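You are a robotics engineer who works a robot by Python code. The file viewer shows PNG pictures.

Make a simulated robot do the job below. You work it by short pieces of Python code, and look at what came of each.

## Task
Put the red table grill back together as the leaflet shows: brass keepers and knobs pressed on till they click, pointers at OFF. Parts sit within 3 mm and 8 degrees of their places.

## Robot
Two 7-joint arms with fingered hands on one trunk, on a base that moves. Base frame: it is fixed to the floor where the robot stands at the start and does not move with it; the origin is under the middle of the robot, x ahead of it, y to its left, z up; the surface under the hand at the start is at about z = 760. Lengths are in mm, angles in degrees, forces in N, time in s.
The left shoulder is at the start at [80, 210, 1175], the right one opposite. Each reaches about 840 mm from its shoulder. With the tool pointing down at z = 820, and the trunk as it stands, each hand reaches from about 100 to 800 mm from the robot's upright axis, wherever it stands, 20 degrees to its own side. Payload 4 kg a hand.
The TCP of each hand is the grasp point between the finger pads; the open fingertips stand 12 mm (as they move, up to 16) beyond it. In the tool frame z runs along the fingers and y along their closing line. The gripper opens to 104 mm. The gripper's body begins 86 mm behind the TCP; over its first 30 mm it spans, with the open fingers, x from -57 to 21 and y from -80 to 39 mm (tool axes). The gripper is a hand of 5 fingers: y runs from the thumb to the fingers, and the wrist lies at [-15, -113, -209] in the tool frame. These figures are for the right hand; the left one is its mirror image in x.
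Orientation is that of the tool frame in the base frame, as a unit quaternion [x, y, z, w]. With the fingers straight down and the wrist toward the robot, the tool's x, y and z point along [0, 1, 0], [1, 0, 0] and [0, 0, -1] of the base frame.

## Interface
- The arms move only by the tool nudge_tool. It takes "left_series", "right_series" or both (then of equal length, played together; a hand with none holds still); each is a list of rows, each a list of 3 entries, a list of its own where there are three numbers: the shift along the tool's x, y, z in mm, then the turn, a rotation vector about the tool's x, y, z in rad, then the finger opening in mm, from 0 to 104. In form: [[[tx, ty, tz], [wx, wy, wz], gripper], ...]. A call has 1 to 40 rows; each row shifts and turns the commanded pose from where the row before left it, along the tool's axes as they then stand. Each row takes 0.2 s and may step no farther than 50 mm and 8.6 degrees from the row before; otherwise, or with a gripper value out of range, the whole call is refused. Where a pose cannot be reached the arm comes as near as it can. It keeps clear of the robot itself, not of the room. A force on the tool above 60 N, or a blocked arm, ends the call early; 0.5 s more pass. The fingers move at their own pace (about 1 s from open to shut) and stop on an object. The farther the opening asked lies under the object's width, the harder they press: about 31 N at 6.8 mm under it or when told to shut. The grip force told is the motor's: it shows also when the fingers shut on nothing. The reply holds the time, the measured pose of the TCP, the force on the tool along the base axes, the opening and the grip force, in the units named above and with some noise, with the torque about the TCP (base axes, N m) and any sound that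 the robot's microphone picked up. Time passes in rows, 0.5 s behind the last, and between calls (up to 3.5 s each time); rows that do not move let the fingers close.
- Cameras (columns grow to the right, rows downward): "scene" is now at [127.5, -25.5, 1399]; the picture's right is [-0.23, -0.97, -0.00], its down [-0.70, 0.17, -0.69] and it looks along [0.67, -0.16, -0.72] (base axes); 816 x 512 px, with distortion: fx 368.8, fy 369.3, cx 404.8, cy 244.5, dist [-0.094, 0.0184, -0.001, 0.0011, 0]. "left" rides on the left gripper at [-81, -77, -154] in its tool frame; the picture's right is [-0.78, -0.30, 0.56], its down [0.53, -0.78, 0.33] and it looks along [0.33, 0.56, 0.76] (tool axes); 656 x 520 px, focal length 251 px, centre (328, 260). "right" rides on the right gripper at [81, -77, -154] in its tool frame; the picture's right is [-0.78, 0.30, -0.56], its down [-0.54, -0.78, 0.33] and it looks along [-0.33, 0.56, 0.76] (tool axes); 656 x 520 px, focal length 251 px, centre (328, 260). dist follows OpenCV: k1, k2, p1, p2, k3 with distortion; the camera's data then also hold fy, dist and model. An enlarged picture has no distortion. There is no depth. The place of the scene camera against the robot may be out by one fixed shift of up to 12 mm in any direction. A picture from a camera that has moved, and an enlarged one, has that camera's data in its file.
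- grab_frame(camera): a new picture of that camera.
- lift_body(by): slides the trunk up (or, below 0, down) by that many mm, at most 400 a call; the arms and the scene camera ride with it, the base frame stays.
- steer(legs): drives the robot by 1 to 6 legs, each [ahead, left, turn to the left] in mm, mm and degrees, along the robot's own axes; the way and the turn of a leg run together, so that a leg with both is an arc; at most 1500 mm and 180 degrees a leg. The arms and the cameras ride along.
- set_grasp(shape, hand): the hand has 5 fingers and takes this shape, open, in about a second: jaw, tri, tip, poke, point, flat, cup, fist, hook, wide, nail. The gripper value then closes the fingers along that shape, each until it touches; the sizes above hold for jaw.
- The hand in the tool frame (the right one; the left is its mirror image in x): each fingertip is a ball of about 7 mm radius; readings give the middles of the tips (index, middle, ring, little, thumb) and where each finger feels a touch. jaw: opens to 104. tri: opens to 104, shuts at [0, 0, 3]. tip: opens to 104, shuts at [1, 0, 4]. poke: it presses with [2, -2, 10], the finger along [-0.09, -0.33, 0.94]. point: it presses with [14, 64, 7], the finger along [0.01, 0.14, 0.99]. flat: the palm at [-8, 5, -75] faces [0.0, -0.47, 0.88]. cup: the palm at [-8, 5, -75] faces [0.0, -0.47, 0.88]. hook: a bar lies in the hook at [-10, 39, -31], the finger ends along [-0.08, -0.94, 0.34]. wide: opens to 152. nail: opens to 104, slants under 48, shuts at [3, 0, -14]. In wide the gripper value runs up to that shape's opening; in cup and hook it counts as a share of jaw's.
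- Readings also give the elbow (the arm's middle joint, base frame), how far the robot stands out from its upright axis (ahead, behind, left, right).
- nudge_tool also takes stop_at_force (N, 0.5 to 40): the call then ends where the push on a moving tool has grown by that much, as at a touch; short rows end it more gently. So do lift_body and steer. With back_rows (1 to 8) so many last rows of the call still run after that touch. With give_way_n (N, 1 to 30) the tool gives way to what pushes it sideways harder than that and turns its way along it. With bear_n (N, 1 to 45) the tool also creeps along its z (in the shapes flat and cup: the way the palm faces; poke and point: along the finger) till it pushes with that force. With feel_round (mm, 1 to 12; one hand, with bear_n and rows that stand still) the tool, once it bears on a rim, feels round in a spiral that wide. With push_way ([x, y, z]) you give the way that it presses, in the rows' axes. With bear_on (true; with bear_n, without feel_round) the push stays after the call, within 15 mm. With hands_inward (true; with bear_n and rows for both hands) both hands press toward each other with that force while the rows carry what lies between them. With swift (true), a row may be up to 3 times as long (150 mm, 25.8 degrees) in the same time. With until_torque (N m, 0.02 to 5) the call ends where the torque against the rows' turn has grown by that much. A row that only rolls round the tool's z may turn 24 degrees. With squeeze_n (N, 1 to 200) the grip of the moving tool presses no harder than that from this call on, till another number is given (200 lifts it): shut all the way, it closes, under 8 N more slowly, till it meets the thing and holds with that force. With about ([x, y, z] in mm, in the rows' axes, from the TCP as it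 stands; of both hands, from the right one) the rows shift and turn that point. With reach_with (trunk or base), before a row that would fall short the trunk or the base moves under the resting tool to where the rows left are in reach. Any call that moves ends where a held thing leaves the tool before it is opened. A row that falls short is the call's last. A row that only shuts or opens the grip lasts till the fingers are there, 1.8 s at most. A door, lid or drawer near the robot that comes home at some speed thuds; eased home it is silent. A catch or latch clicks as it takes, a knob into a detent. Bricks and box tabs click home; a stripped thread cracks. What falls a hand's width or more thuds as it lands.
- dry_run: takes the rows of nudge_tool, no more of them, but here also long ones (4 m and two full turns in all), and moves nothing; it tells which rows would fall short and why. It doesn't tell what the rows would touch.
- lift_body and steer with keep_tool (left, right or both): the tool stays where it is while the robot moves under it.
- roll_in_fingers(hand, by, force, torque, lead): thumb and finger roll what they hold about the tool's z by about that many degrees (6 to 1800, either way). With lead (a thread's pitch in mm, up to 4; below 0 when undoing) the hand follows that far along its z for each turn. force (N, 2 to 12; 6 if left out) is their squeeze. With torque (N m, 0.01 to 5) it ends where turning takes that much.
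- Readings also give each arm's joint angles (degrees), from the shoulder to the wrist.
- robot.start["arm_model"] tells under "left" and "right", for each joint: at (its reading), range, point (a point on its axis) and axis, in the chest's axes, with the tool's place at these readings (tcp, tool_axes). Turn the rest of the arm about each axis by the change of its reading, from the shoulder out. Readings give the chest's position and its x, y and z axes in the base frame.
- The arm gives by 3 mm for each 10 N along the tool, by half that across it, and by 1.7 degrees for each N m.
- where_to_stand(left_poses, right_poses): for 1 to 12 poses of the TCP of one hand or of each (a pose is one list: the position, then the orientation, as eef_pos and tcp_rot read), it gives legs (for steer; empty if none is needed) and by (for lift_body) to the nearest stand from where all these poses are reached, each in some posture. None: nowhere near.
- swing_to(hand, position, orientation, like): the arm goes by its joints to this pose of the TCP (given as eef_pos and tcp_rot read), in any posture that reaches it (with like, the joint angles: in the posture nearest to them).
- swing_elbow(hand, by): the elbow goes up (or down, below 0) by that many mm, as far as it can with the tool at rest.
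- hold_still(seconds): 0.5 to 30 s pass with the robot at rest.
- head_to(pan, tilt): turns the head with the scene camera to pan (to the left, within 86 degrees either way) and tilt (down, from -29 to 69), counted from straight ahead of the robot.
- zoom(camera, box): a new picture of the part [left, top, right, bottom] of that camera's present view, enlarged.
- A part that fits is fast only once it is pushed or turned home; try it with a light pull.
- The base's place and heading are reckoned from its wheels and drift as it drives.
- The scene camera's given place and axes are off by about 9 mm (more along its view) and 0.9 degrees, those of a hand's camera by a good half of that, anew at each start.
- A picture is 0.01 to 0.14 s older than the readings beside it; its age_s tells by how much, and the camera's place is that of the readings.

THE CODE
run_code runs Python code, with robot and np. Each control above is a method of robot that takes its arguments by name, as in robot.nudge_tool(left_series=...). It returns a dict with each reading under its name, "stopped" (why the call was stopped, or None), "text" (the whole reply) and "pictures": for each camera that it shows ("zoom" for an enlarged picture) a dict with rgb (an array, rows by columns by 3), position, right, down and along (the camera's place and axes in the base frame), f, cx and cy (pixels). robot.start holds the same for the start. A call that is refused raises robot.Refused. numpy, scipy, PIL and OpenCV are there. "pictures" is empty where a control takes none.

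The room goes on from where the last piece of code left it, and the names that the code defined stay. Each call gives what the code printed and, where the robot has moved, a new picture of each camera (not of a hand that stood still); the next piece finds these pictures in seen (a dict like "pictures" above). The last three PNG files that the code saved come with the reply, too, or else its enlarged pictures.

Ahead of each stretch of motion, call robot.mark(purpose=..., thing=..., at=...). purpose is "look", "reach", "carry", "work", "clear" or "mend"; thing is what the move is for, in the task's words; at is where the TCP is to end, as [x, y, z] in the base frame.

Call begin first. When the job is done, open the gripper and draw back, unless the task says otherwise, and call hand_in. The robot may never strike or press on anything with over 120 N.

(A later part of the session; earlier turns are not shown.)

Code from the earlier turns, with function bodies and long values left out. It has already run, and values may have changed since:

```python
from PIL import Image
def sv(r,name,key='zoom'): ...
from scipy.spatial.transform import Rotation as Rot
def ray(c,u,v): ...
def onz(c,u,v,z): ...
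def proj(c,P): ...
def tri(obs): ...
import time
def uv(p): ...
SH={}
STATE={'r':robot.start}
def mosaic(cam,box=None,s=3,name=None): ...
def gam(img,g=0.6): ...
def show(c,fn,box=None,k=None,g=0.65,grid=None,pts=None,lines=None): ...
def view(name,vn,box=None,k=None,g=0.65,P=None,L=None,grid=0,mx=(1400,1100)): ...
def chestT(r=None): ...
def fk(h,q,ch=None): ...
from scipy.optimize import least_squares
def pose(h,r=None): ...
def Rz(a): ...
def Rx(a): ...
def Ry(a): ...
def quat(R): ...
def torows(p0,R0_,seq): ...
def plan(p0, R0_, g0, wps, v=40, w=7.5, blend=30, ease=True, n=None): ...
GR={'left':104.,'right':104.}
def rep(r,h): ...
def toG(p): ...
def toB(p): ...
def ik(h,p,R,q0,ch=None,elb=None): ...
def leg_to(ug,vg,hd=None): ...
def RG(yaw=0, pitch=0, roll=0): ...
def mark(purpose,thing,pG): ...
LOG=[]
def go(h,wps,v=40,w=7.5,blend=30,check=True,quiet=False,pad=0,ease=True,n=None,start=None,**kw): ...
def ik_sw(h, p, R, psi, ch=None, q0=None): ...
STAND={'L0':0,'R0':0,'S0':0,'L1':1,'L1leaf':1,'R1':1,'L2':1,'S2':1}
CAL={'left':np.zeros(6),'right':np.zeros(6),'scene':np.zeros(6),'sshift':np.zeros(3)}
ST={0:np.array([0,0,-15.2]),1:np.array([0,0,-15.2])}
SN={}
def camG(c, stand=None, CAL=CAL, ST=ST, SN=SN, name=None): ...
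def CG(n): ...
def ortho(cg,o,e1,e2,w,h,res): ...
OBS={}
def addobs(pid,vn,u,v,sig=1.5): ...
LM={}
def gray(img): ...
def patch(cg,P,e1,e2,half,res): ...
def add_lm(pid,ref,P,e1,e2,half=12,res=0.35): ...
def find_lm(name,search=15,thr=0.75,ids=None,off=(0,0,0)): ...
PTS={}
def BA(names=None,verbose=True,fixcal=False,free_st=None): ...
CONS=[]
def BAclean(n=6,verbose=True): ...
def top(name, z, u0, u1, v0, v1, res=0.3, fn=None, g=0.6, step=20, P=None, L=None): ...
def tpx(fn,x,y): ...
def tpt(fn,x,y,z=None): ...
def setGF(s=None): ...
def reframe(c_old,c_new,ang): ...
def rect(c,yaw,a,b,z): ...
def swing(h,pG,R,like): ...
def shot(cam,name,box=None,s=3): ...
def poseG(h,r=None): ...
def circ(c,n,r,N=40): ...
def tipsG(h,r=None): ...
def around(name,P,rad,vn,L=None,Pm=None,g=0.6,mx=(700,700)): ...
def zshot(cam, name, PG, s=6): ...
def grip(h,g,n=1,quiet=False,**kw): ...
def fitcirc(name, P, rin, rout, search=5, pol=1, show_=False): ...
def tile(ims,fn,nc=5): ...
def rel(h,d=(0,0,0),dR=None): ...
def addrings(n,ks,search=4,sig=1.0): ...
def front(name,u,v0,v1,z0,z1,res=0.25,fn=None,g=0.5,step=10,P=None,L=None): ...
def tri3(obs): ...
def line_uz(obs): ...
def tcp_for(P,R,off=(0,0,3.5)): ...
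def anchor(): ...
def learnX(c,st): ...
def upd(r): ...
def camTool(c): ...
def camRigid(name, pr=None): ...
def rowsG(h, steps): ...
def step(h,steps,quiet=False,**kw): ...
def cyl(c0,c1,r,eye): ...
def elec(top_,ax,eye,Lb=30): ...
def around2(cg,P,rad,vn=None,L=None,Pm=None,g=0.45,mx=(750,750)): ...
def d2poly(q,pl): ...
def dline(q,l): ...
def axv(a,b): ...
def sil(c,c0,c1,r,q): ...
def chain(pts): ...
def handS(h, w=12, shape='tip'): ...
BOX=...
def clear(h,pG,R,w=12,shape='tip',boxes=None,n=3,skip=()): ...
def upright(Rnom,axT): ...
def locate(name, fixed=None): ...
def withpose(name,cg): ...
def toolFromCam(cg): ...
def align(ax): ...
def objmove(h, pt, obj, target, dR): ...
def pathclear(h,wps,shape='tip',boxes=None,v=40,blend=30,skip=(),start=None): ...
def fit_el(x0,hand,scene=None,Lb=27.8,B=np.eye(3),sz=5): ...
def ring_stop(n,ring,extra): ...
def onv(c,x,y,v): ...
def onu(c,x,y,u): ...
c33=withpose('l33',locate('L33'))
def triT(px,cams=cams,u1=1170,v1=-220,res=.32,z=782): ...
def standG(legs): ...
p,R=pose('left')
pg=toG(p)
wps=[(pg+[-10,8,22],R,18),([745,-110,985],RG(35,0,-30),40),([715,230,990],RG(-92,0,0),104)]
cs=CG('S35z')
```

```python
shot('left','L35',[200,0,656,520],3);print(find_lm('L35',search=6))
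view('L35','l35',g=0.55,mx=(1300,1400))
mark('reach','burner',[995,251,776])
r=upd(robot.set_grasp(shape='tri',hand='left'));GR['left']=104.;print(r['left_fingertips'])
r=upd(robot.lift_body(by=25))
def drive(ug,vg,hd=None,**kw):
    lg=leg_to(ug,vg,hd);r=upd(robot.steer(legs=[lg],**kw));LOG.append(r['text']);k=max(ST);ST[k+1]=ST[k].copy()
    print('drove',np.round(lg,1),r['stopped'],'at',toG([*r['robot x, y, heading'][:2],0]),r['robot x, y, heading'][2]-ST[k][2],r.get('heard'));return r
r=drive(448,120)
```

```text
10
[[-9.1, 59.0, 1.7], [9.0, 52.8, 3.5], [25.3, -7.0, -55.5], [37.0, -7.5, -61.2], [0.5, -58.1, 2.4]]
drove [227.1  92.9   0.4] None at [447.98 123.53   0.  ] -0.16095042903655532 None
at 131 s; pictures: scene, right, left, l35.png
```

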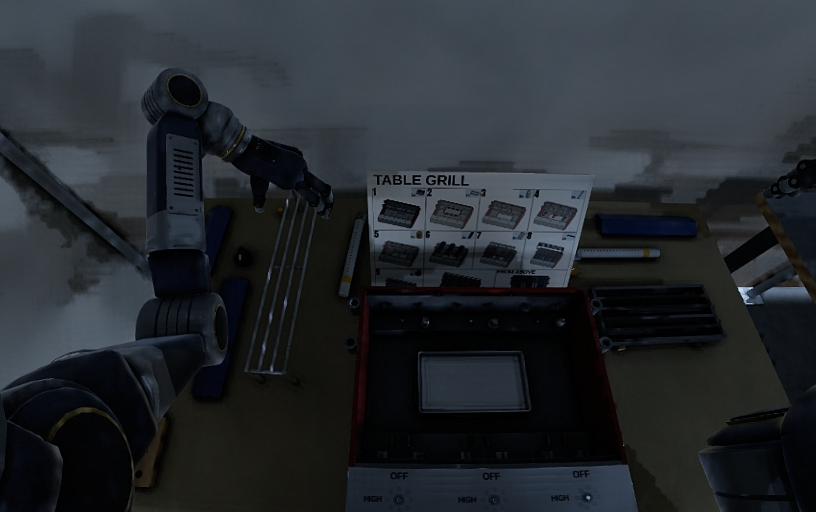

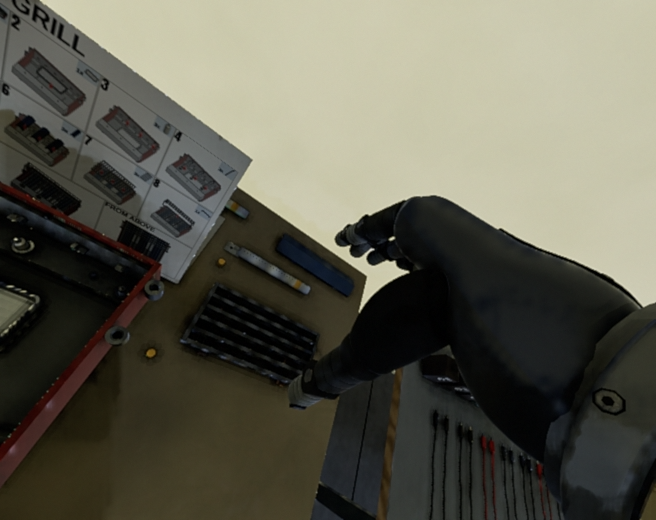

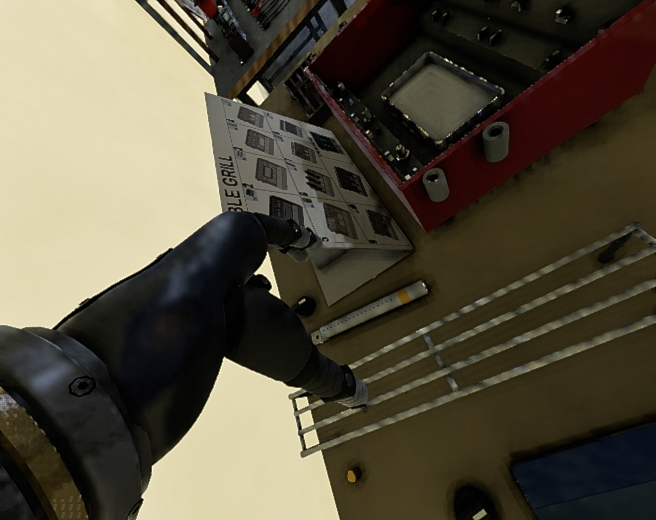

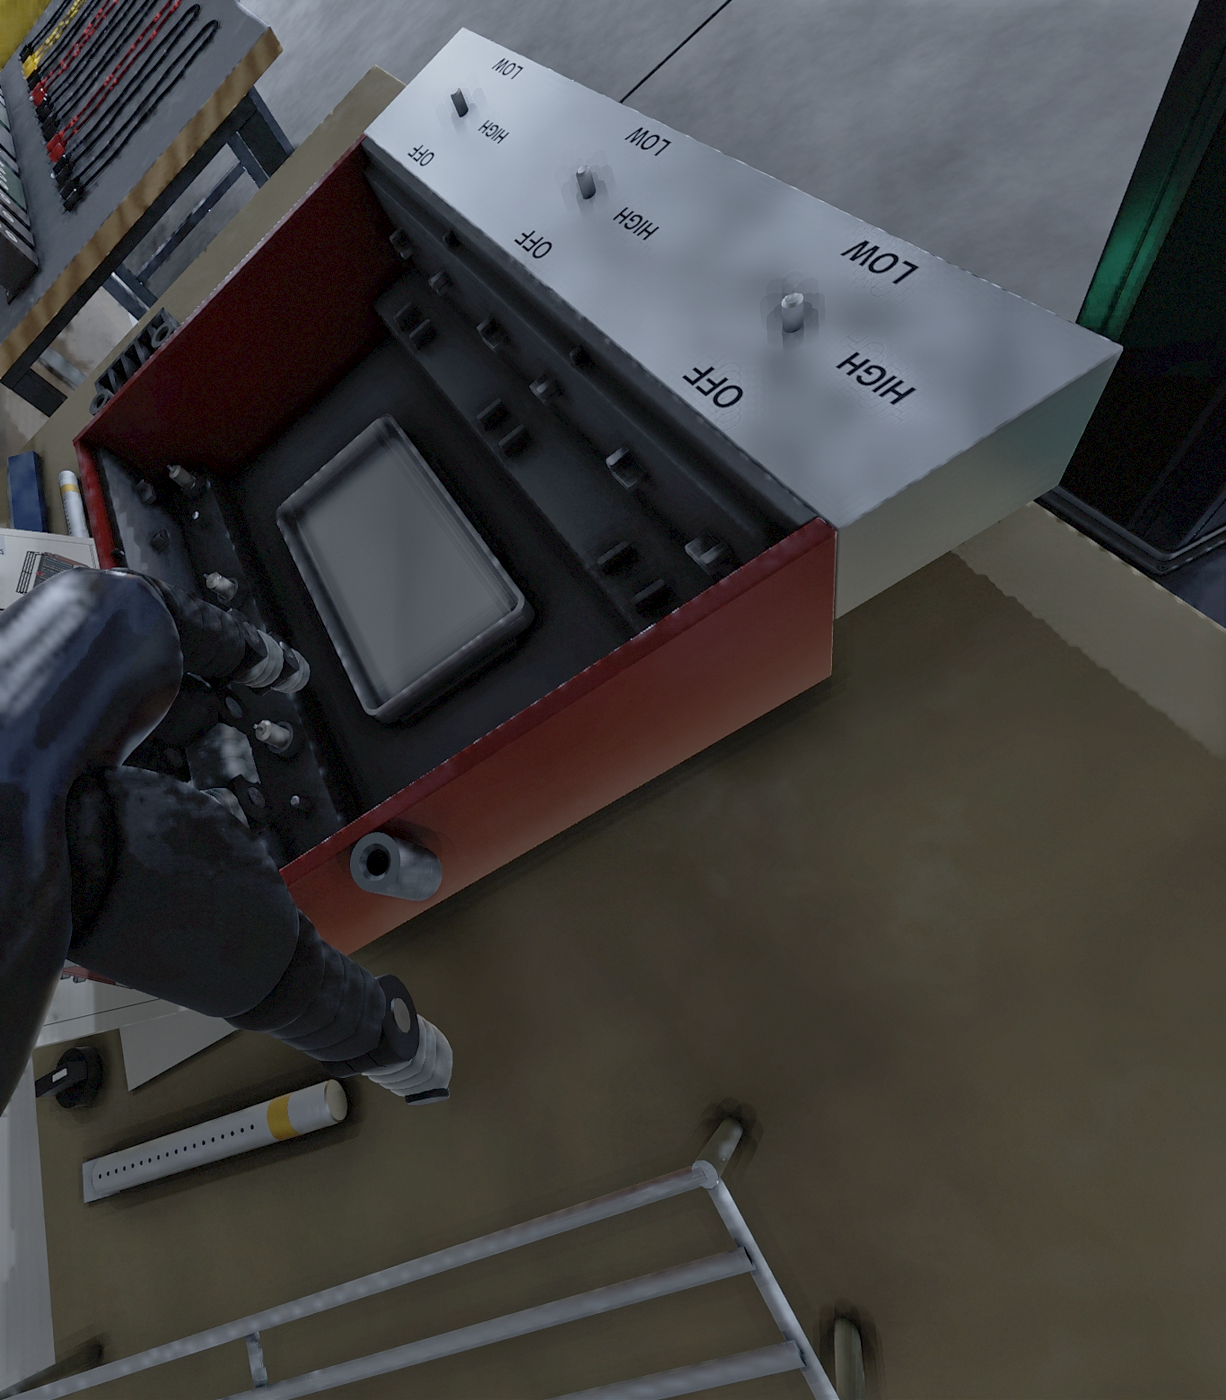

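```python
def BA(verbose=True):
    ob=[(pid,n,*v) for pid,d in OBS.items() if len(d)>=2 for n,v in d.items()]
    pids=sorted({a[0] for a in ob});ns=sorted({a[1] for a in ob})
    pi=np.array([pids.index(a[0]) for a in ob]);ni=np.array([ns.index(a[1]) for a in ob]);xy=np.array([[a[2],a[3],1] for a in ob]);sg=np.array([a[4] for a in ob])
    sts=[s for s in ST if s!=1 and s in {STAND[n] for n in ns}]
    cams=['left','right','scene'];ci=np.array([cams.index(SH[n]['cam']) for n in ns])
    R0s=[]
    for n in ns:
        u_,_,vt=np.linalg.svd(np.array([SH[n][k] for k in('right','down','along')],float).T);R0s.append(u_@vt)
    R0s=np.array(R0s);t0s=np.array([SH[n]['position'] for n in ns],float);si=np.array([sts.index(STAND[n]) if STAND[n] in sts else len(sts) for n in ns]);k0=21+3*len(sts)
    x0=np.concatenate([CAL['left'],CAL['right'],CAL['scene'],CAL['sshift']]+[ST[s] for s in sts]+[SN.get(n,np.zeros(6)) for n in ns])
    pm=np.concatenate([np.zeros(21)]+[ST[s] for s in sts]+[np.zeros(6*len(ns))])
    ps=np.concatenate([[3,3,4,.35,.35,.35]*2,[5,5,7,.55,.55,.55],[4,4,4]]+[[30,30,3]]*len(sts)+[[.3,.3,.3,.03,.03,.03] if c==2 else [.6,.6,.6,.09,.09,.09] for c in ci])
    def core(x):
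        k=x[:18].reshape(3,6)[ci]+x[k0:].reshape(-1,6);t=t0s+np.einsum('nij,nj->ni',R0s,k[:,:3])+(ci==2)[:,None]*x[18:21];R=R0s@Rot.from_rotvec(np.radians(k[:,3:])).as_matrix()
        S=np.vstack([x[21:k0].reshape(-1,3),ST[1]])[si];Q=Rot.from_euler('z',S[:,2:3],degrees=True).as_matrix()
        t=np.einsum('ni,nij->nj',t-S*[1,1,0],Q);Rm=np.einsum('nji,njk->nki',Q,R)[ni];O=t[ni]
        d=np.einsum('ni,nij->nj',xy,Rm);d/=np.linalg.norm(d,axis=1)[:,None];M=np.eye(3)-d[:,:,None]*d[:,None,:];w=1/sg**2;MO=np.einsum('nij,nj->ni',M,O)
        for it in range(2):
            A=((Sm*w)@M.reshape(-1,9)).reshape(-1,3,3);b=(Sm*w)@MO;P=np.linalg.solve(A+1e-9*np.eye(3),b[...,None])[...,0];w=1/(sg*np.linalg.norm(P[pi]-O,axis=1))**2
        X=np.einsum('nij,nj->ni',Rm,P[pi]-O);return P,(X[:,:2]/X[:,2:]-xy[:,:2])/sg[:,None]
    Sm=np.zeros((len(pids),len(ob)));Sm[pi,np.arange(len(ob))]=1
    def f(x):
        P,e=core(x);e=2*e.ravel();e=np.sign(e)*np.sqrt(8*(np.sqrt(1+e*e/4)-1))
        return np.concatenate([e,(x-pm)/ps]+[g(dict(zip(pids,P))) for g in CONS])
    s=least_squares(f,x0,x_scale=ps,max_nfev=15);x=s.x
    CAL.update(left=x[0:6],right=x[6:12],scene=x[12:18],sshift=x[18:21]);ST.update({k:x[21+3*i:24+3*i] for i,k in enumerate(sts)});SN.update({n:x[k0+6*j:k0+6*j+6] for j,n in enumerate(ns)})
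    P,e=core(x);PTS.update(dict(zip(pids,P)))
    for p in pids:
        if p in LM: LM[p]['P']=PTS[p]
    sd=np.sqrt(np.diag(np.linalg.inv(s.jac.T@s.jac)));en=np.linalg.norm(e,axis=1)
    if verbose:
        for k,i in (('left',0),('right',6),('scene',12)): print(k,CAL[k],'+-',sd[i:i+6])
        print('last stand',ST[max(ST)],'rms',{n:round(float(np.sqrt(np.median(en[ni==j]**2))),2) for j,n in enumerate(ns)})
    return [(ob[i][0],ob[i][1],round(float(en[i]),1)) for i in np.argsort(-en)[:20] if en[i]>3]
def reloc(name,search=25,box=None):
    # new stand: find the leaflet in the scene picture and solve for the base's drift
    o,e1,e2=PTS['lf0'],None,None
    Ps=np.array([LM[k]['P'] for k in LM if k.startswith('lf')]+[[850,230,930],[850,-230,930],[700,0,840]])
    zshot('scene',name,Ps,3);k=find_lm(name,search=search)
    ob=[(PTS[p],*d[name]) for p,d in OBS.items() if name in d and p in PTS];P=np.array([o[0] for o in ob]);xy=np.array([o[1:3] for o in ob]);s0=STAND[name];meta={a:b for a,b in SH[name].items() if a!='rgb'}
    def f(x):
        c=camG(meta,s0,CAL,{s0:x},{},name);X=(P-c['position'])@np.array([c['right'],c['down'],c['along']]).T;return ((X[:,:2]/X[:,2:]-xy)*c['f']).ravel()
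    s=least_squares(f,ST[s0],loss='soft_l1');before=toG([*STATE['r']['robot x, y, heading'][:2],0]);dy=s.x[2]-ST[s0][2];ST[s0]=s.x;setGF()
    e=np.linalg.norm(s.fun.reshape(-1,2),axis=1)
    for (p,ee) in zip([p for p,d in OBS.items() if name in d and p in PTS],e):
        if ee>4: OBS[p].pop(name)
    print('reloc',k,'marks; median px',np.median(e).round(2),'robot',toG([*STATE['r']['robot x, y, heading'][:2],0]).round(1),'drift',(toG([*STATE['r']['robot x, y, heading'][:2],0])-before).round(1),round(dy,2))
for k in('lf42','lf22','lf44','lf2','lf8','lf17','lf29'): LM.pop(k,None);OBS.pop(k,None)
reloc('S36')
shot('left','L36',[190,0,560,500],3);shot('left','L36leaf',[200,85,415,265],6);shot('right','R36',[0,0,400,400],3)
print(find_lm('L36',search=6),find_lm('R36',search=6))
t=time.time();BAclean();anchor();print(time.time()-t)
Pl=np.array([LM[k]['P'] for k in LM if k.startswith('lf')]);cen=Pl.mean(0);nrm=np.linalg.svd(Pl-cen)[2][2];nrm*=np.sign(nrm[2]);e1=np.cross([0,0,1.],nrm);e1/=np.linalg.norm(e1);e1*=-np.sign(e1[1]);e2=np.cross(e1,nrm);e2*=-np.sign(e2[2]);print(cen,nrm,e1,e2)
o=cen+e2*(1030-cen[2])/e2[2]+e1*(198-cen[1])/e1[1];LEAF=(o,e1,e2,nrm);print(o)
Image.fromarray(gam(ortho(withpose('L36leaf',CG('L36')),o+e2*110,e1,e2,425,200,0.28)[0],0.55)).save('a.png')
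Image.fromarray(gam(ortho(CG('R36'),o+e2*110+e1*100,e1,e2,325,200,0.28)[0],0.55)).save('b.png')
```

```text
reloc 35 marks; median px 0.18 robot [446.6 124.6   0. ] drift [-1.4  1.   0. ] 0.11
34 27
left [ 0.38 -2.31  1.09 -0.45  0.53  0.04] +- [0.31 0.3  0.69 0.03 0.04 0.04]
right [-2.28  6.07  9.96  0.16  0.47  0.59] +- [0.68 0.61 0.85 0.07 0.07 0.07]
scene [-2.52 -0.06  5.24 -0.18 -0.43 -0.73] +- [3.13 2.15 2.32 0.04 0.04 0.04]
last stand [ -10.22 -105.86  -13.82] rms {'L0': 0.23, 'L1': 0.27, 'L12': 0.41, 'L17': 0.17, 'L18': 0.23, 'L1leaf': 0.14, 'L2': 0.28, 'L22': 0.28, 'L28': 0.25, 'L3': 0.36, 'L32': 0.24, 'L33': 0.42, 'L35': 0.2, 'L36': 0.24, 'L5': 0.35, 'L7': 0.21, 'L8': 0.12, 'L8w': 0.39, 'L8z': 0.2, 'R0': 0.29, 'R1': 0.39, 'R36': 0.21, 'S0': 0.25, 'S2': 0.16, 'S3': 0.12, 'S36': 0.16, 'S5': 0.21, 'S7': 0.14, 'S8h': 0.54}
6.478729724884033
[974.32   2.93 943.96] [-0.86  0.    0.5 ] [-0. -1.  0.] [-0.5   0.   -0.86]
[1024.6   197.91 1030.  ]
at 148 s; pictures: a.png, b.png
```

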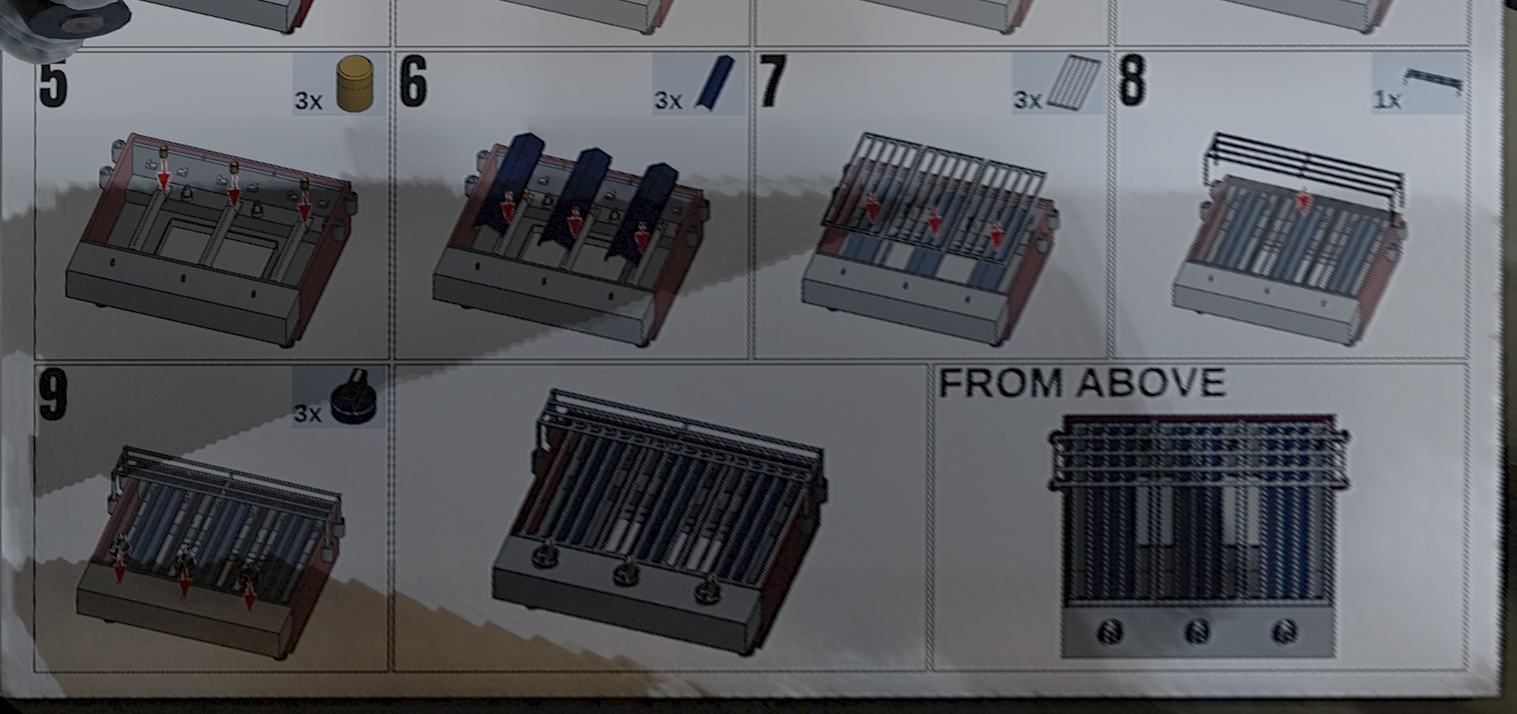

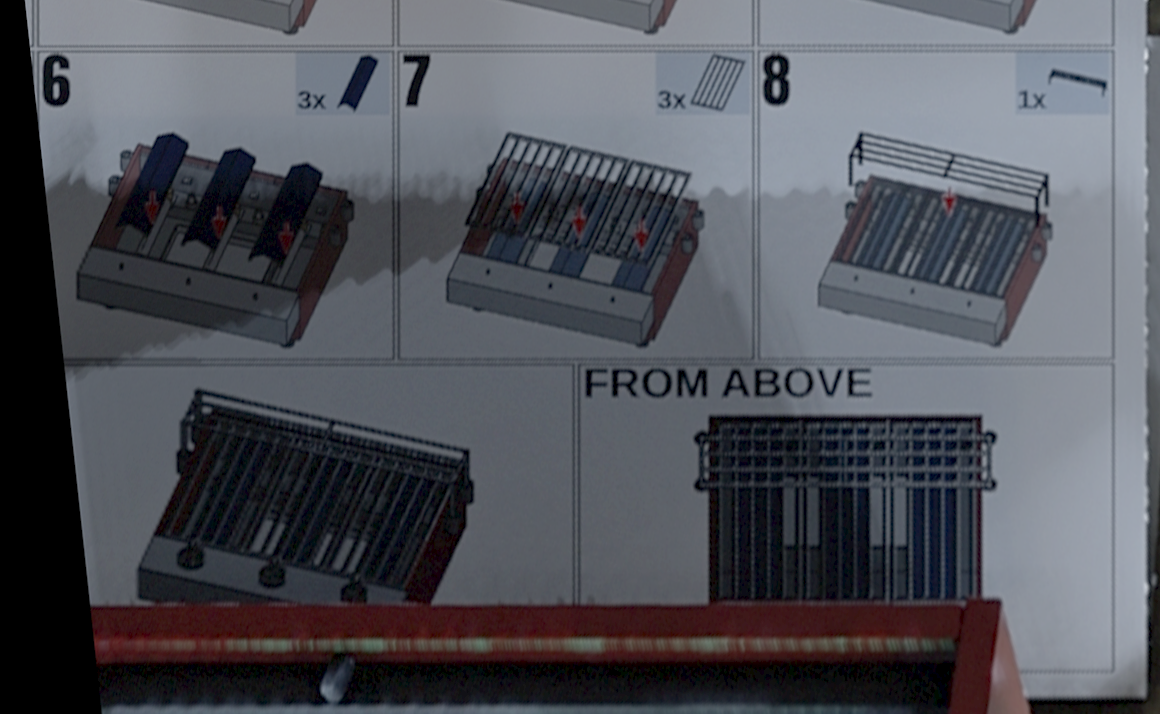

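```python
print({k:PTS[k].round(1).tolist() for k in PTS if k[:2] not in('lf','hu')})
print(CAL['sshift'])
c36=CG('L36')
tile([top(c_,770,860,1170,110,350,0.3,g=g) for c_,g in((c36,.5),(CG('L35'),.5))],'a',2)
```

```text
{'grBL': [903.5, -284.2, 796.6], 'grBR': [904.3, -552.1, 799.7], 'hole1': [1002.8, -271.2, 764.3], 'keep1': [741.3, -255.6, 777.9], 'keep2': [952.8, -270.5, 777.0], 'panFL': [478.7, 203.2, 924.0], 'panFR': [479.5, -202.6, 925.9], 'pegL': [803.1, 130.0, 853.4], 'pegM': [803.5, 0.4, 852.7], 'pegR': [803.2, -129.4, 853.2], 'pn0': [545.9, 130.6, 925.5], 'pn1': [545.9, 0.5, 925.5], 'pn2': [545.6, -129.9, 925.4], 'pn3': [516.3, 165.8, 925.5], 'pn4': [516.3, 35.9, 925.5], 'pn5': [516.6, -94.5, 925.5], 'pn6': [487.9, 0.6, 925.5], 'pn7': [487.4, -129.8, 925.4], 'ringL': [799.9, 86.1, 850.5], 'ringM': [800.1, -43.6, 849.7], 'ringR': [800.0, -173.3, 850.2], 'sockLb': [809.0, 214.6, 922.6], 'sockLf': [737.3, 213.1, 925.3], 'sockRb': [807.6, -213.6, 925.1], 'sockRf': [737.9, -213.1, 925.2], 'stemL': [516.3, 130.2, 936.2], 'stemM': [516.3, 0.3, 935.9], 'stemR': [516.1, -129.6, 936.0], 'tabBR': [1170.4, -678.1, 759.0], 'crL1': [596.8, 144.3, 847.8], 'crL2': [596.7, 116.3, 848.9], 'crM1': [596.8, 13.7, 849.4], 'crM2': [596.5, -14.0, 850.0], 'ribBl': [757.3, 49.8, 817.3], 'ribBr': [757.5, -49.7, 817.1], 'ribFl': [639.7, 49.9, 817.1], 'ribFr': [639.7, -49.6, 817.1], 'ribLb': [738.1, 104.2, 817.1], 'ribLf': [658.7, 104.3, 817.4], 'ribRb': [738.4, -103.5, 817.1], 'ribRf': [658.6, -103.3, 817.3], 'blkBR': [623.6, 587.3, 774.1], 'el0p': [522.4, 610.3, 797.3], 'el0t': [522.3, 610.3, 792.0], 'el1p': [562.3, 611.0, 797.7], 'el1t': [562.2, 611.0, 792.1], 'el2p': [602.6, 611.8, 797.7], 'el2t': [602.5, 611.8, 792.4], 'keep3': [1119.9, 447.9, 777.7], 'kn1p': [732.6, 594.8, 790.9],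 'kn2p': [972.6, 511.2, 790.6], 'rkNL': [703.5, 411.0, 853.0], 'rkNR': [700.7, 340.0, 854.8], 'rkW2': [700.9, 363.2, 853.7], 'rkW3': [700.5, 386.1, 854.6], 'tAf': [1126.6, 609.3, 787.2], 'tAfr': [1126.1, 578.9, 770.1], 'tAn': [871.7, 615.1, 787.4], 'tAnr': [873.1, 585.7, 768.7], 'tBf': [921.2, 517.0, 786.9], 'tBfl': [919.4, 546.8, 770.9], 'tBfr': [921.6, 487.3, 770.4], 'tBn': [666.6, 517.6, 786.6], 'tBnl': [668.6, 547.6, 768.5], 'tBnr': [666.8, 487.6, 769.0], 'tabBL': [1171.6, 678.9, 759.4]}
[-3.14  2.31 -0.67]
at 148 s; pictures: a.png
```

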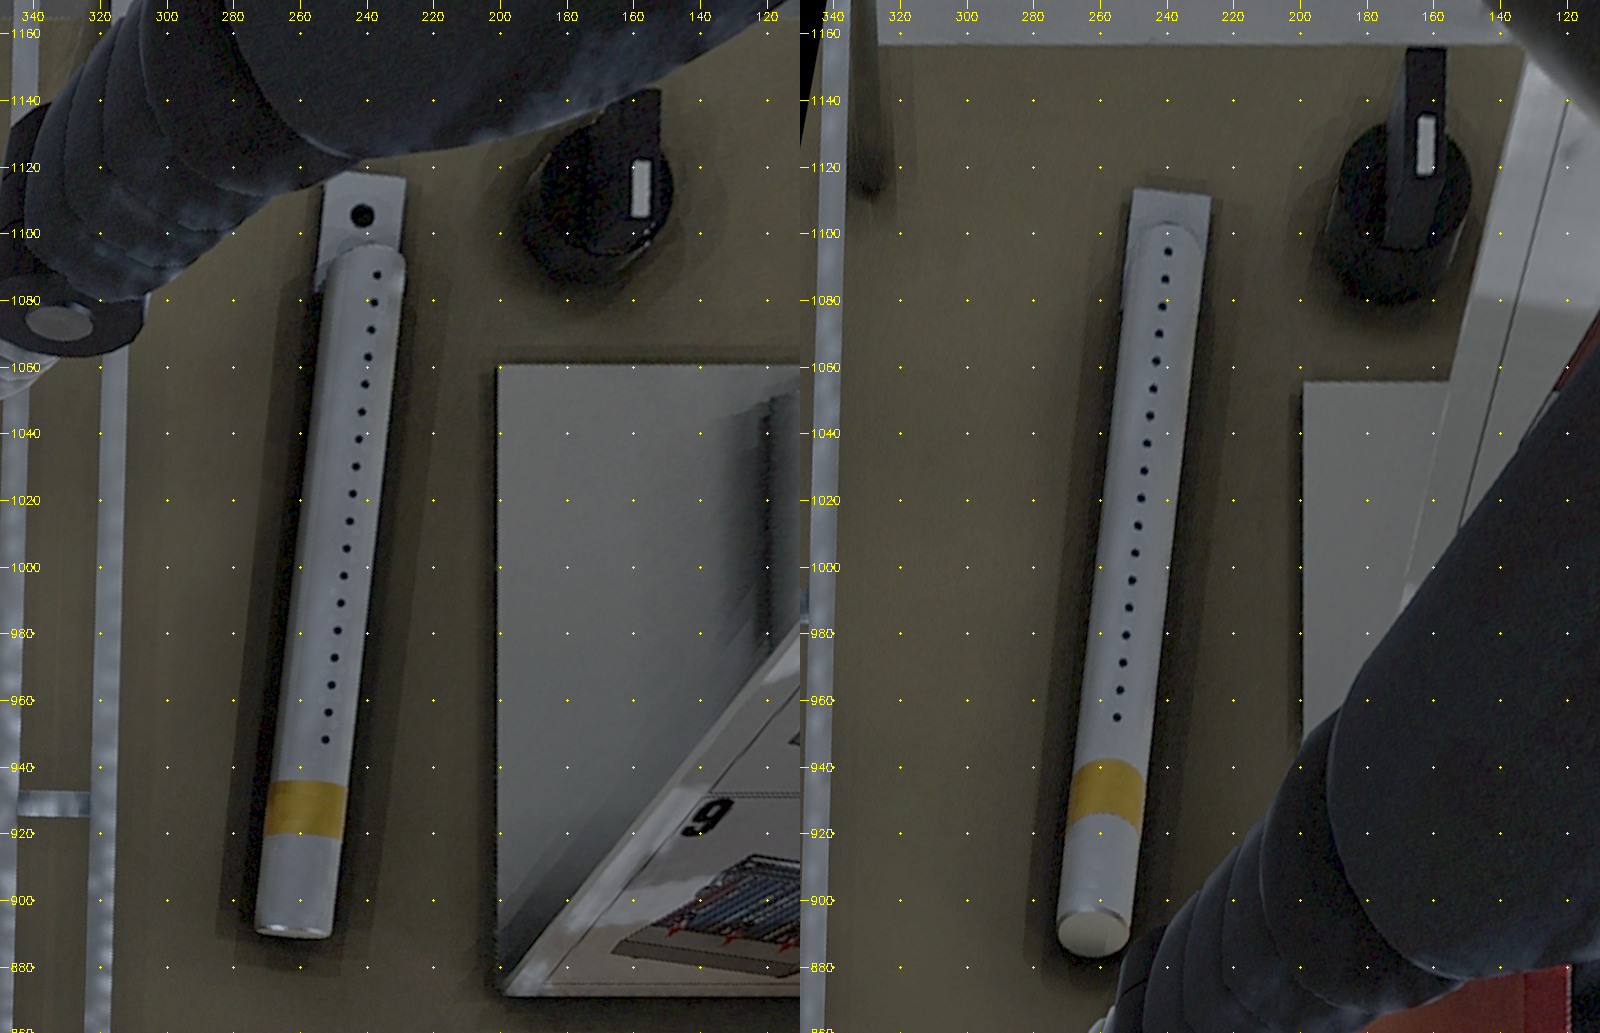

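```python
cams2=[c36,CG('L35')]
f1=triT([(377,275),(368,252)],cams2,1170,350,.3,770);f2=triT([(325,740),(317,717)],cams2,1170,350,.3,770);print(f1,f2,np.linalg.norm(f1[0]-f2[0]))
o=c36['position'];d=np.array([1170-215*.3,350-362*.3,770])-o;hole=o+d*(763.3-o[2])/d[2];print(hole)
print('knob3 ptr',triT([(641,189),(626,145)],cams2,1170,350,.3,770))
BOX={'back':([828.5,-203,760],[842,203,914]),'back2':([834,-203,760],[842,203,926]),'wallR':([553,-202.5,760],[842,-195,926]),'wallL':([553,195,760],[842,202.5,926]),
 'ledge':([788,-195,760],[829,195,840.5]),'fledge':([560,-195,760],[610,195,840.5]),'front':([478,-203,760],[567,203,926]),'tray':([643,-100,760],[753,100,834]),'table':([425,-680,720],[1173,680,760])}
for c_ in(130,0,-130):
    for s_ in(1,-1):
        BOX['brk%d_%d'%(c_,s_)]=([818,min(c_+20*s_,c_+35*s_),874.5],[829,max(c_+20*s_,c_+35*s_),885]);BOX['fbrk%d_%d'%(c_,s_)]=([567,min(c_+20*s_,c_+35*s_),874.5],[578,max(c_+20*s_,c_+35*s_),885])
    BOX['ring%d'%c_]=([791,c_-53,840],[809,c_-34,851]);BOX['el%d'%c_]=([794,c_-50,840],[806,c_-37.5,873]);BOX['stem%d'%c_]=([513,c_-3,925],[519,c_+3,937])
for s_ in(1,-1):
    for u_ in(738,808): BOX['sock%d_%d'%(u_,s_)]=([u_-11,min(203*s_,224*s_),890],[u_+11,max(203*s_,224*s_),925.5])
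for i,z_ in enumerate(np.arange(760,1030,10)):
    u_=1024.6-(1030-z_)*0.585;BOX['leaf%02d'%i]=([u_-1,-224,z_],[u_+10,200,min(z_+10,1027)])
BOX['leafbase']=([868,-224,760],[1063,200,764])
BOX['rack']=([697,322,845],[1135,415,856])
ax2=(f1[0]-f2[0])*[1,1,0];ax2/=np.linalg.norm(ax2);hd=np.degrees(np.arctan2(ax2[1],ax2[0]));com=f1[0]+ax2*(29.2-112);com[2]=771.5;print(hd,com)
def fing3(h,w): pass
_handS=handS
def handS(h,w=12,shape='tip'):
    if shape!='tri': return _handS(h,w,shape)
    A=_handS('left',w,'tip');B_=_handS('left',w,'jaw');B_=B_[(B_[:,0]<12)&(B_[:,2]>-75)&(B_[:,1]>0)];C=B_[B_[:,0]<0].copy();C[:,0]-=3;S=np.vstack([A,B_,C])
    if h=='right': S[:,0]*=-1
    return S
for pt_ in(0,5,10):
    Rb=RG(hd-90,pt_,0);print(pt_,clear('left',tcp_for(com,Rb),Rb,40,'tri',n=4,skip=('table',)),clear('left',tcp_for(com+[0,0,100],Rb),Rb,40,'tri',n=2),clear('left',tcp_for(com+[0,0,170],Rb),Rb,40,'tri',n=2))
    a_=ik_sw('left',toB(tcp_for(com,Rb)),Rb,0);print(a_ and (a_[0].round(),a_[1]))
print(poseG('left')[0])
```

```text
(array([1081.5,  241.3,  780.7]), [0.1, 0.1]) (array([945.8, 256.3, 780.7]), [0.0, 0.0]) 136.52651757076356
[1109.55  238.78  763.3 ]
knob3 ptr (array([1101.1,  169.5,  789.5]), [0.1, 0.1])
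-6.3077505573851145 [999.2 250.4 771.5]
0 [(16.3, 'leafbase', [11.0, 27.0, 4.0]), (16.9, 'rack', [0.0, -39.0, -69.0]), (39.0, 'leaf12', [-5.0, 24.0, -85.0]), (39.1, 'leaf13', [-5.0, 24.0, -85.0])] [(8.5, 'leaf18', [-10.0, 34.0, -60.0]), (9.1, 'leaf17', [-10.0, 35.0, -54.0])] [(1.1, 'leaf22', [11.0, 39.0, -37.0]), (2.4, 'leaf23', [11.0, 38.0, -42.0])]
None
5 [(8.7, 'rack', [15.0, -45.0, -122.0]), (17.2, 'leafbase', [11.0, 27.0, 4.0]), (42.9, 'leaf13', [-5.0, 24.0, -85.0]), (43.2, 'leaf12', [-5.0, 24.0, -85.0])] [(12.7, 'leaf17', [-10.0, 36.0, -48.0]), (13.4, 'leaf18', [-10.0, 35.0, -54.0])] [(4.7, 'leaf22', [11.0, 39.0, -37.0]), (5.6, 'leaf23', [11.0, 39.0, -37.0])]
None
10 [(0.2, 'rack', [15.0, -45.0, -122.0]), (18.5, 'leafbase', [11.0, 27.0, 4.0]), (47.9, 'leaf13', [-5.0, 24.0, -85.0]), (48.4, 'leaf12', [-5.0, 24.0, -85.0])] [(16.1, 'leaf17', [-10.0, 38.0, -42.0]), (16.5, 'leaf16', [-10.0, 39.0, -37.0])] [(8.6, 'leaf22', [11.0, 39.0, -37.0]), (8.7, 'leaf23', [11.0, 39.0, -37.0])]
None
[ 943.86  321.96 1015.4 ]
at 148 s; pictures: none, as the robot has not moved
```

```python
r=upd(robot.lift_body(by=-30))
com=f1[0]+ax2*(29.2-116);com[2]=770.5
Rb=RG(hd-90,1.5,0)
wps=[([975,272,940],Rb,44),([992,262,860],Rb,38),(tcp_for(com+[0,1,30],Rb),Rb,37)]
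print(pathclear('left',wps,'tri',v=30,blend=20))
r=go('left',wps,v=30,blend=20)
print(r['left_fingertips'])
shot('left','L37',[290,110,560,400],4);cr=camRigid('L37')
def holesG(f1_,ax): return np.array([f1_-8.03*k*ax for k in range(18)])
top(cr,780.7,880,1040,215,290,0.16,'t1',g=0.5,step=10,P=holesG(f1[0],ax2));
```

```text
((13.4, 'rack', [0.0, -42.0, -50.0]), [995.0, 254.0, 814.0])
left t 154.6 stop: None | tcp [995.1  251.58 805.  ] F [0.1, -0.4, -0.4] T [-0.01, -0.01, -0.01] w 35.8 gf 0.0 elbow [ 723.55  370.85 1066.4 ] q [10.0, 45.9, -17.3, 30.2, 51.1, -82.8, -104.9]
   extra {"left joints allow a turn about the tool's z of": [20.0, -210.0]}
[[-9.4, 25.4, 4.8], [9.0, 26.1, 3.8], [25.3, -7.0, -55.5], [35.5, -7.7, -62.2], [0.2, -26.4, 3.6]]
at 155 s; pictures: scene, right, left, t1.png
```

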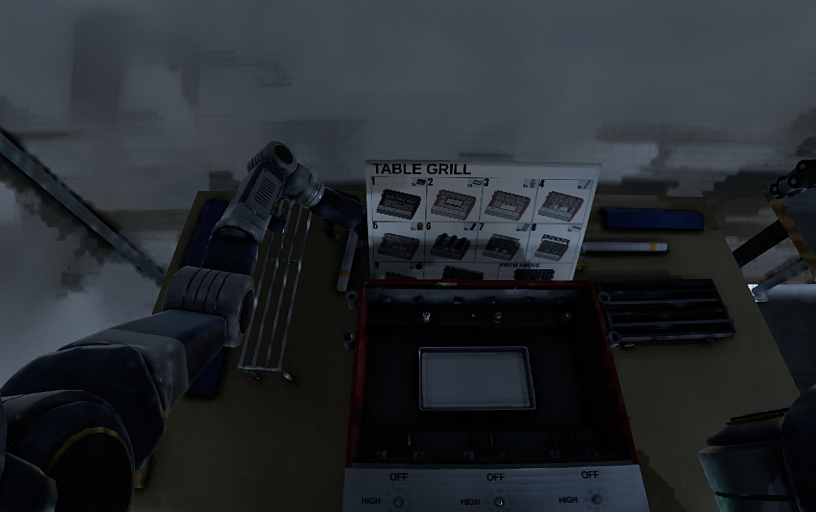

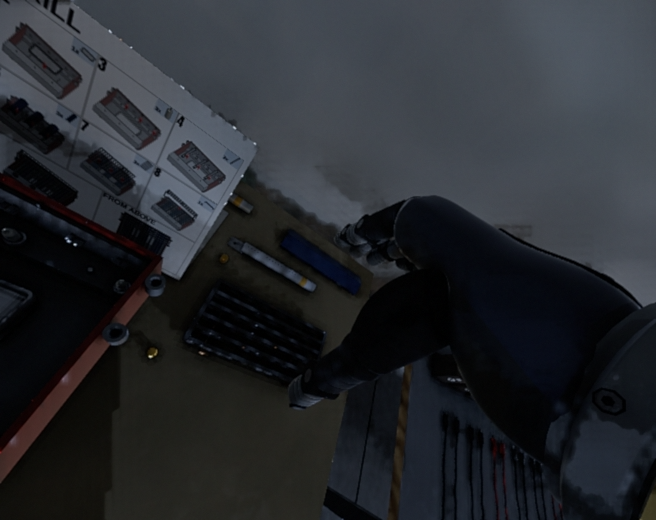

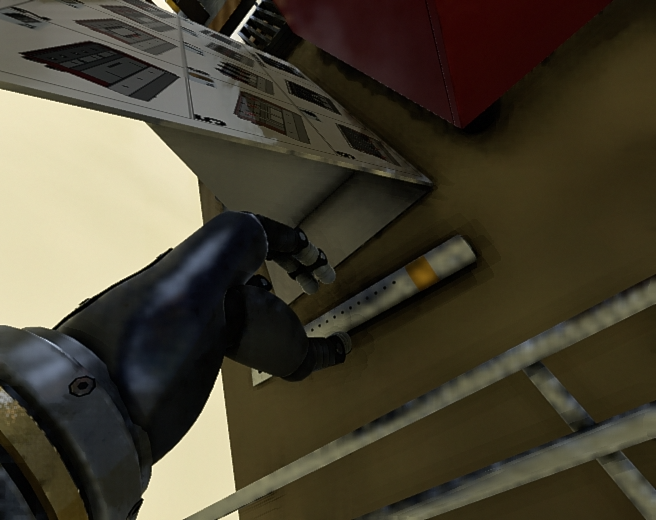

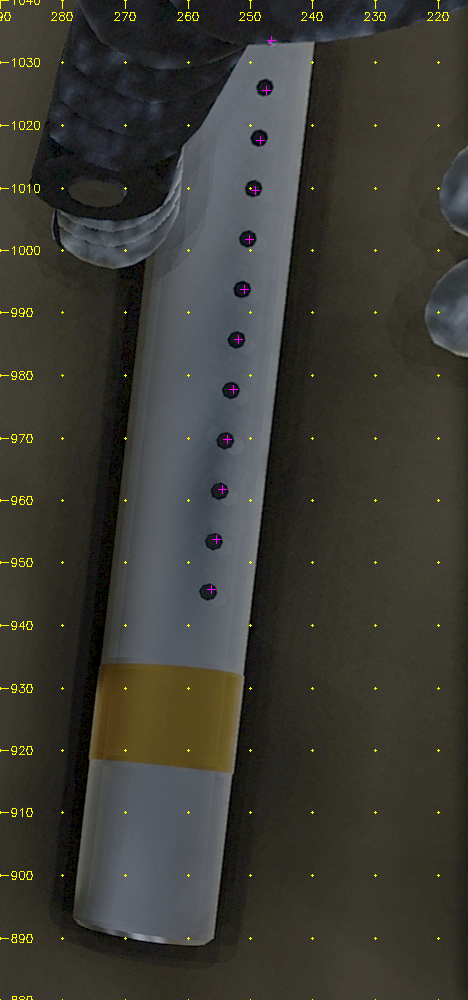

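```python
com[2]=770.0
r=go('left',[(tcp_for(com+[0,0.3,0],Rb,(0,-0.3,3.8)),Rb,33)],v=6,ease=False,stop_at_force=3)
r=grip('left',0,squeeze_n=16)
mark('carry','burner',[690,130,856])
r=step('left',[([0,0.5,z],None,0) for z in (3,6,9,10)]+[([0,0,0],None,0)]*3);print(r.get('left_touch'),r.get('left_mean force'))
shot('left','L38',[310,200,530,373],6);view('L38','e0',g=0.5);
```

```text
left t 156.8 stop: stopped in row 6 (left hand): the force on the tool changed by as much as was asked; the commanded pose now lies on the row's line, as far along as the tool got | tcp [996.4  251.28 773.2 ] F [-0.7, -0.4, -0.1] T [-0.01, 0.01, -0.05] w 35.2 gf 0.0 elbow [ 736.79  360.62 1078.3 ] q [7.9, 49.0, -16.0, 18.5, 52.4, -77.1, -110.9]
   extra {"left joints allow a turn about the tool's z of": [0.0, -200.0], 'stopped in row 6 (left hand)': "the force on the tool changed by as much as was asked; the commanded pose now lies on the row's line, as far along as the tool got"}
left t 158.1 stop: None | tcp [996.23 251.55 772.9 ] F [-0.1, 0.7, 0.6] T [0.04, -0.03, 0.0] w 19.1 gf 16.4 elbow [ 736.79  360.62 1078.3 ] q [7.9, 49.0, -16.0, 18.5, 52.4, -77.0, -110.9]
   extra {'left_mean force': [0.0, -0.37, 0.12], 'left_touch': [[-9.3, 9.1, 2.6], [9.0, 8.8, 1.8], None, None, [-0.5, -11.9, 2.5]], 'right_mean force': [0.07, 0.01, 0.08], "left joints allow a turn about the tool's z of": [0.0, -200.0]}
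   tips [[-9.0, 14.4, 5.0], [9.2, 14.0, 3.5], [24.0, -7.0, -57.6], [36.7, -8.1, -63.6], [0.0, -17.6, 1.7]]
left t 159.6 stop: None | tcp [994.86 252.55 801.  ] F [-0.4, -0.3, -1.0] T [0.01, 0.0, -0.02] w 16.9 gf 16.0 elbow [ 726.63  368.82 1070.1 ] q [9.8, 46.2, -16.6, 29.1, 51.0, -82.4, -105.4]
   extra {'left_mean force': [0.21, -0.1, -0.76], 'left_touch': [[-7.2, 9.6, 3.8], [8.6, 8.8, 3.0], None, None, [0.5, -12.6, 2.0]], 'right_mean force': [-0.13, 0.34, -0.34], "left joints allow a turn about the tool's z of": [10.0, -210.0]}
[[-7.2, 9.6, 3.8], [8.6, 8.8, 3.0], None, None, [0.5, -12.6, 2.0]] [0.21, -0.1, -0.76]
at 160 s; pictures: scene, left, e0.png
```

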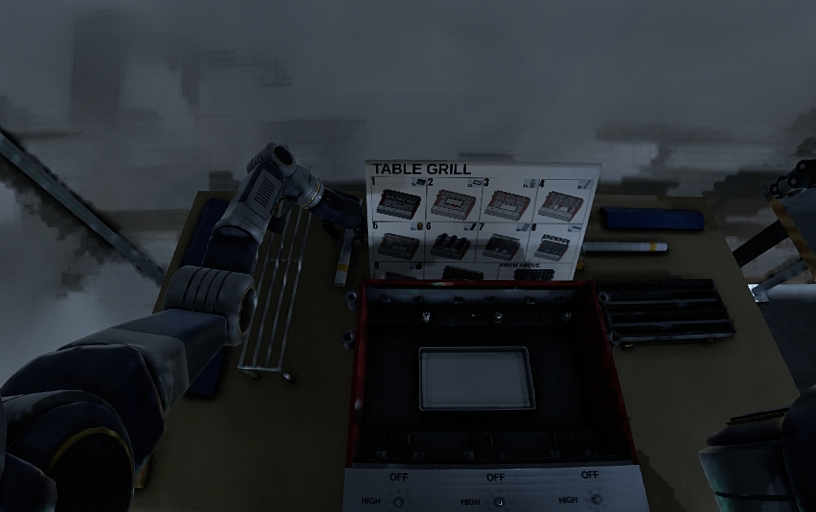

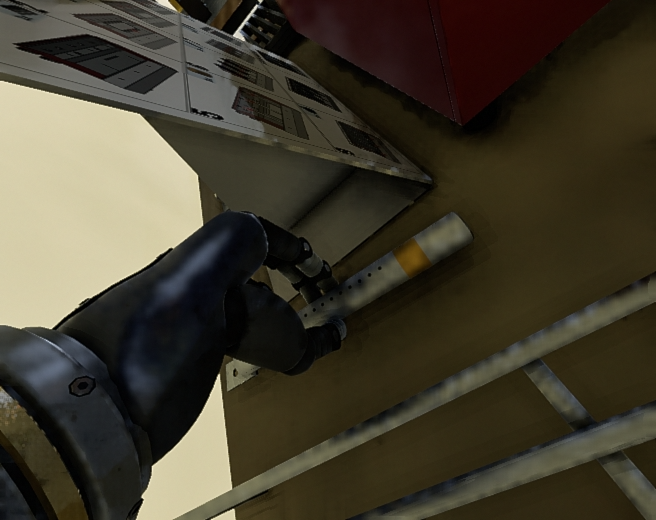

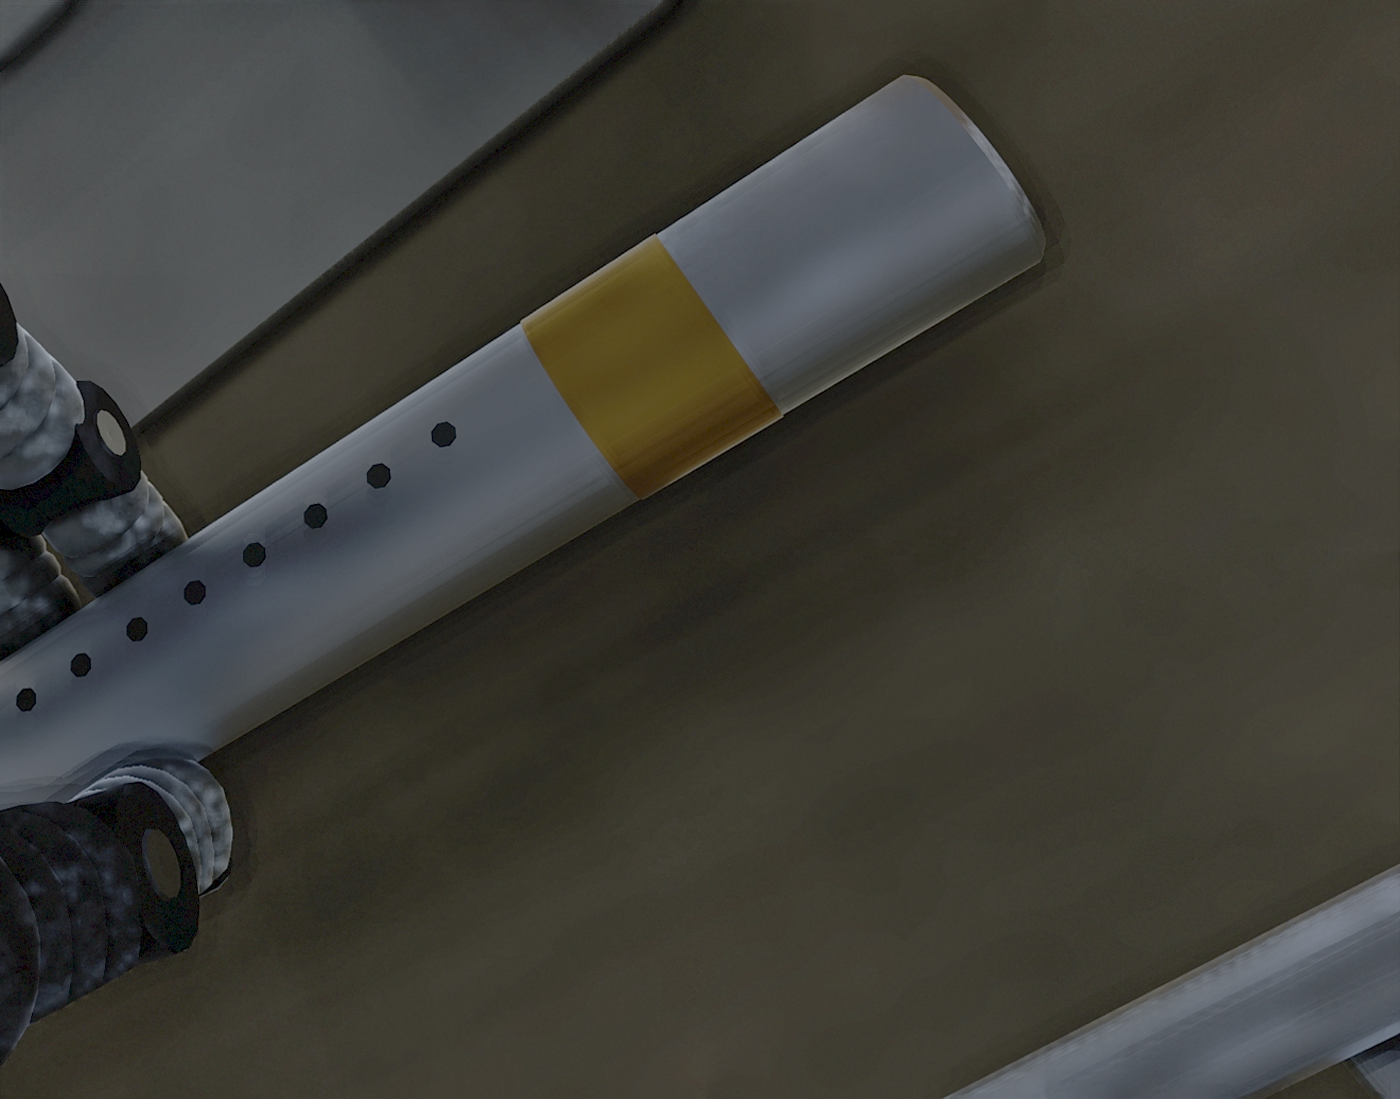

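```python
Rp=RG(-90,1.5,0)
wps=[([945,263,880],Rb,0),([800,262,985],Rp,0),([688,135,990],Rp,0),([686,130,880],Rp,0)]
print(pathclear('left',wps,'tri',v=40,blend=35))
r=go('left',wps,v=40,blend=35);print(r.get('left_touch'))
shot('left','L39',[215,150,560,420],4);zshot('left','L39t',np.array([[803,130,865.]]),6);zshot('scene','S39',np.array([[803,130,865.]]),6);zshot('scene','S39f',np.array([[600,130,865.]]),6)
view('L39','e0',g=0.45);tile([view(n,n,g=0.42,k=1.2)['img'] for n in('L39t','S39')],'a',2);view('S39f','e1',g=0.42,k=1.2);
```

```text
((13.5, 'wallL', [0.0, -37.0, -50.0]), [686.0, 130.0, 880.0])
left t 163.2 stop: None | tcp [686.24 130.32 879.3 ] F [-0.6, -0.3, -1.8] T [-0.02, 0.01, -0.04] w 16.5 gf 15.8 elbow [ 405.53  279.26 1021.7 ] q [28.8, -22.5, -39.2, 116.9, 24.3, -92.8, -79.9]
   extra {'left_touch': [[-7.8, 8.7, 3.0], [9.0, 9.1, 3.3], None, None, [0.8, -12.4, 2.2]], "left joints allow a turn about the tool's z of": [240.0, -10.0]}
[[-7.8, 8.7, 3.0], [9.0, 9.1, 3.3], None, None, [0.8, -12.4, 2.2]]
at 163 s; pictures: scene, left, S39.png, a.png, e1.png
```

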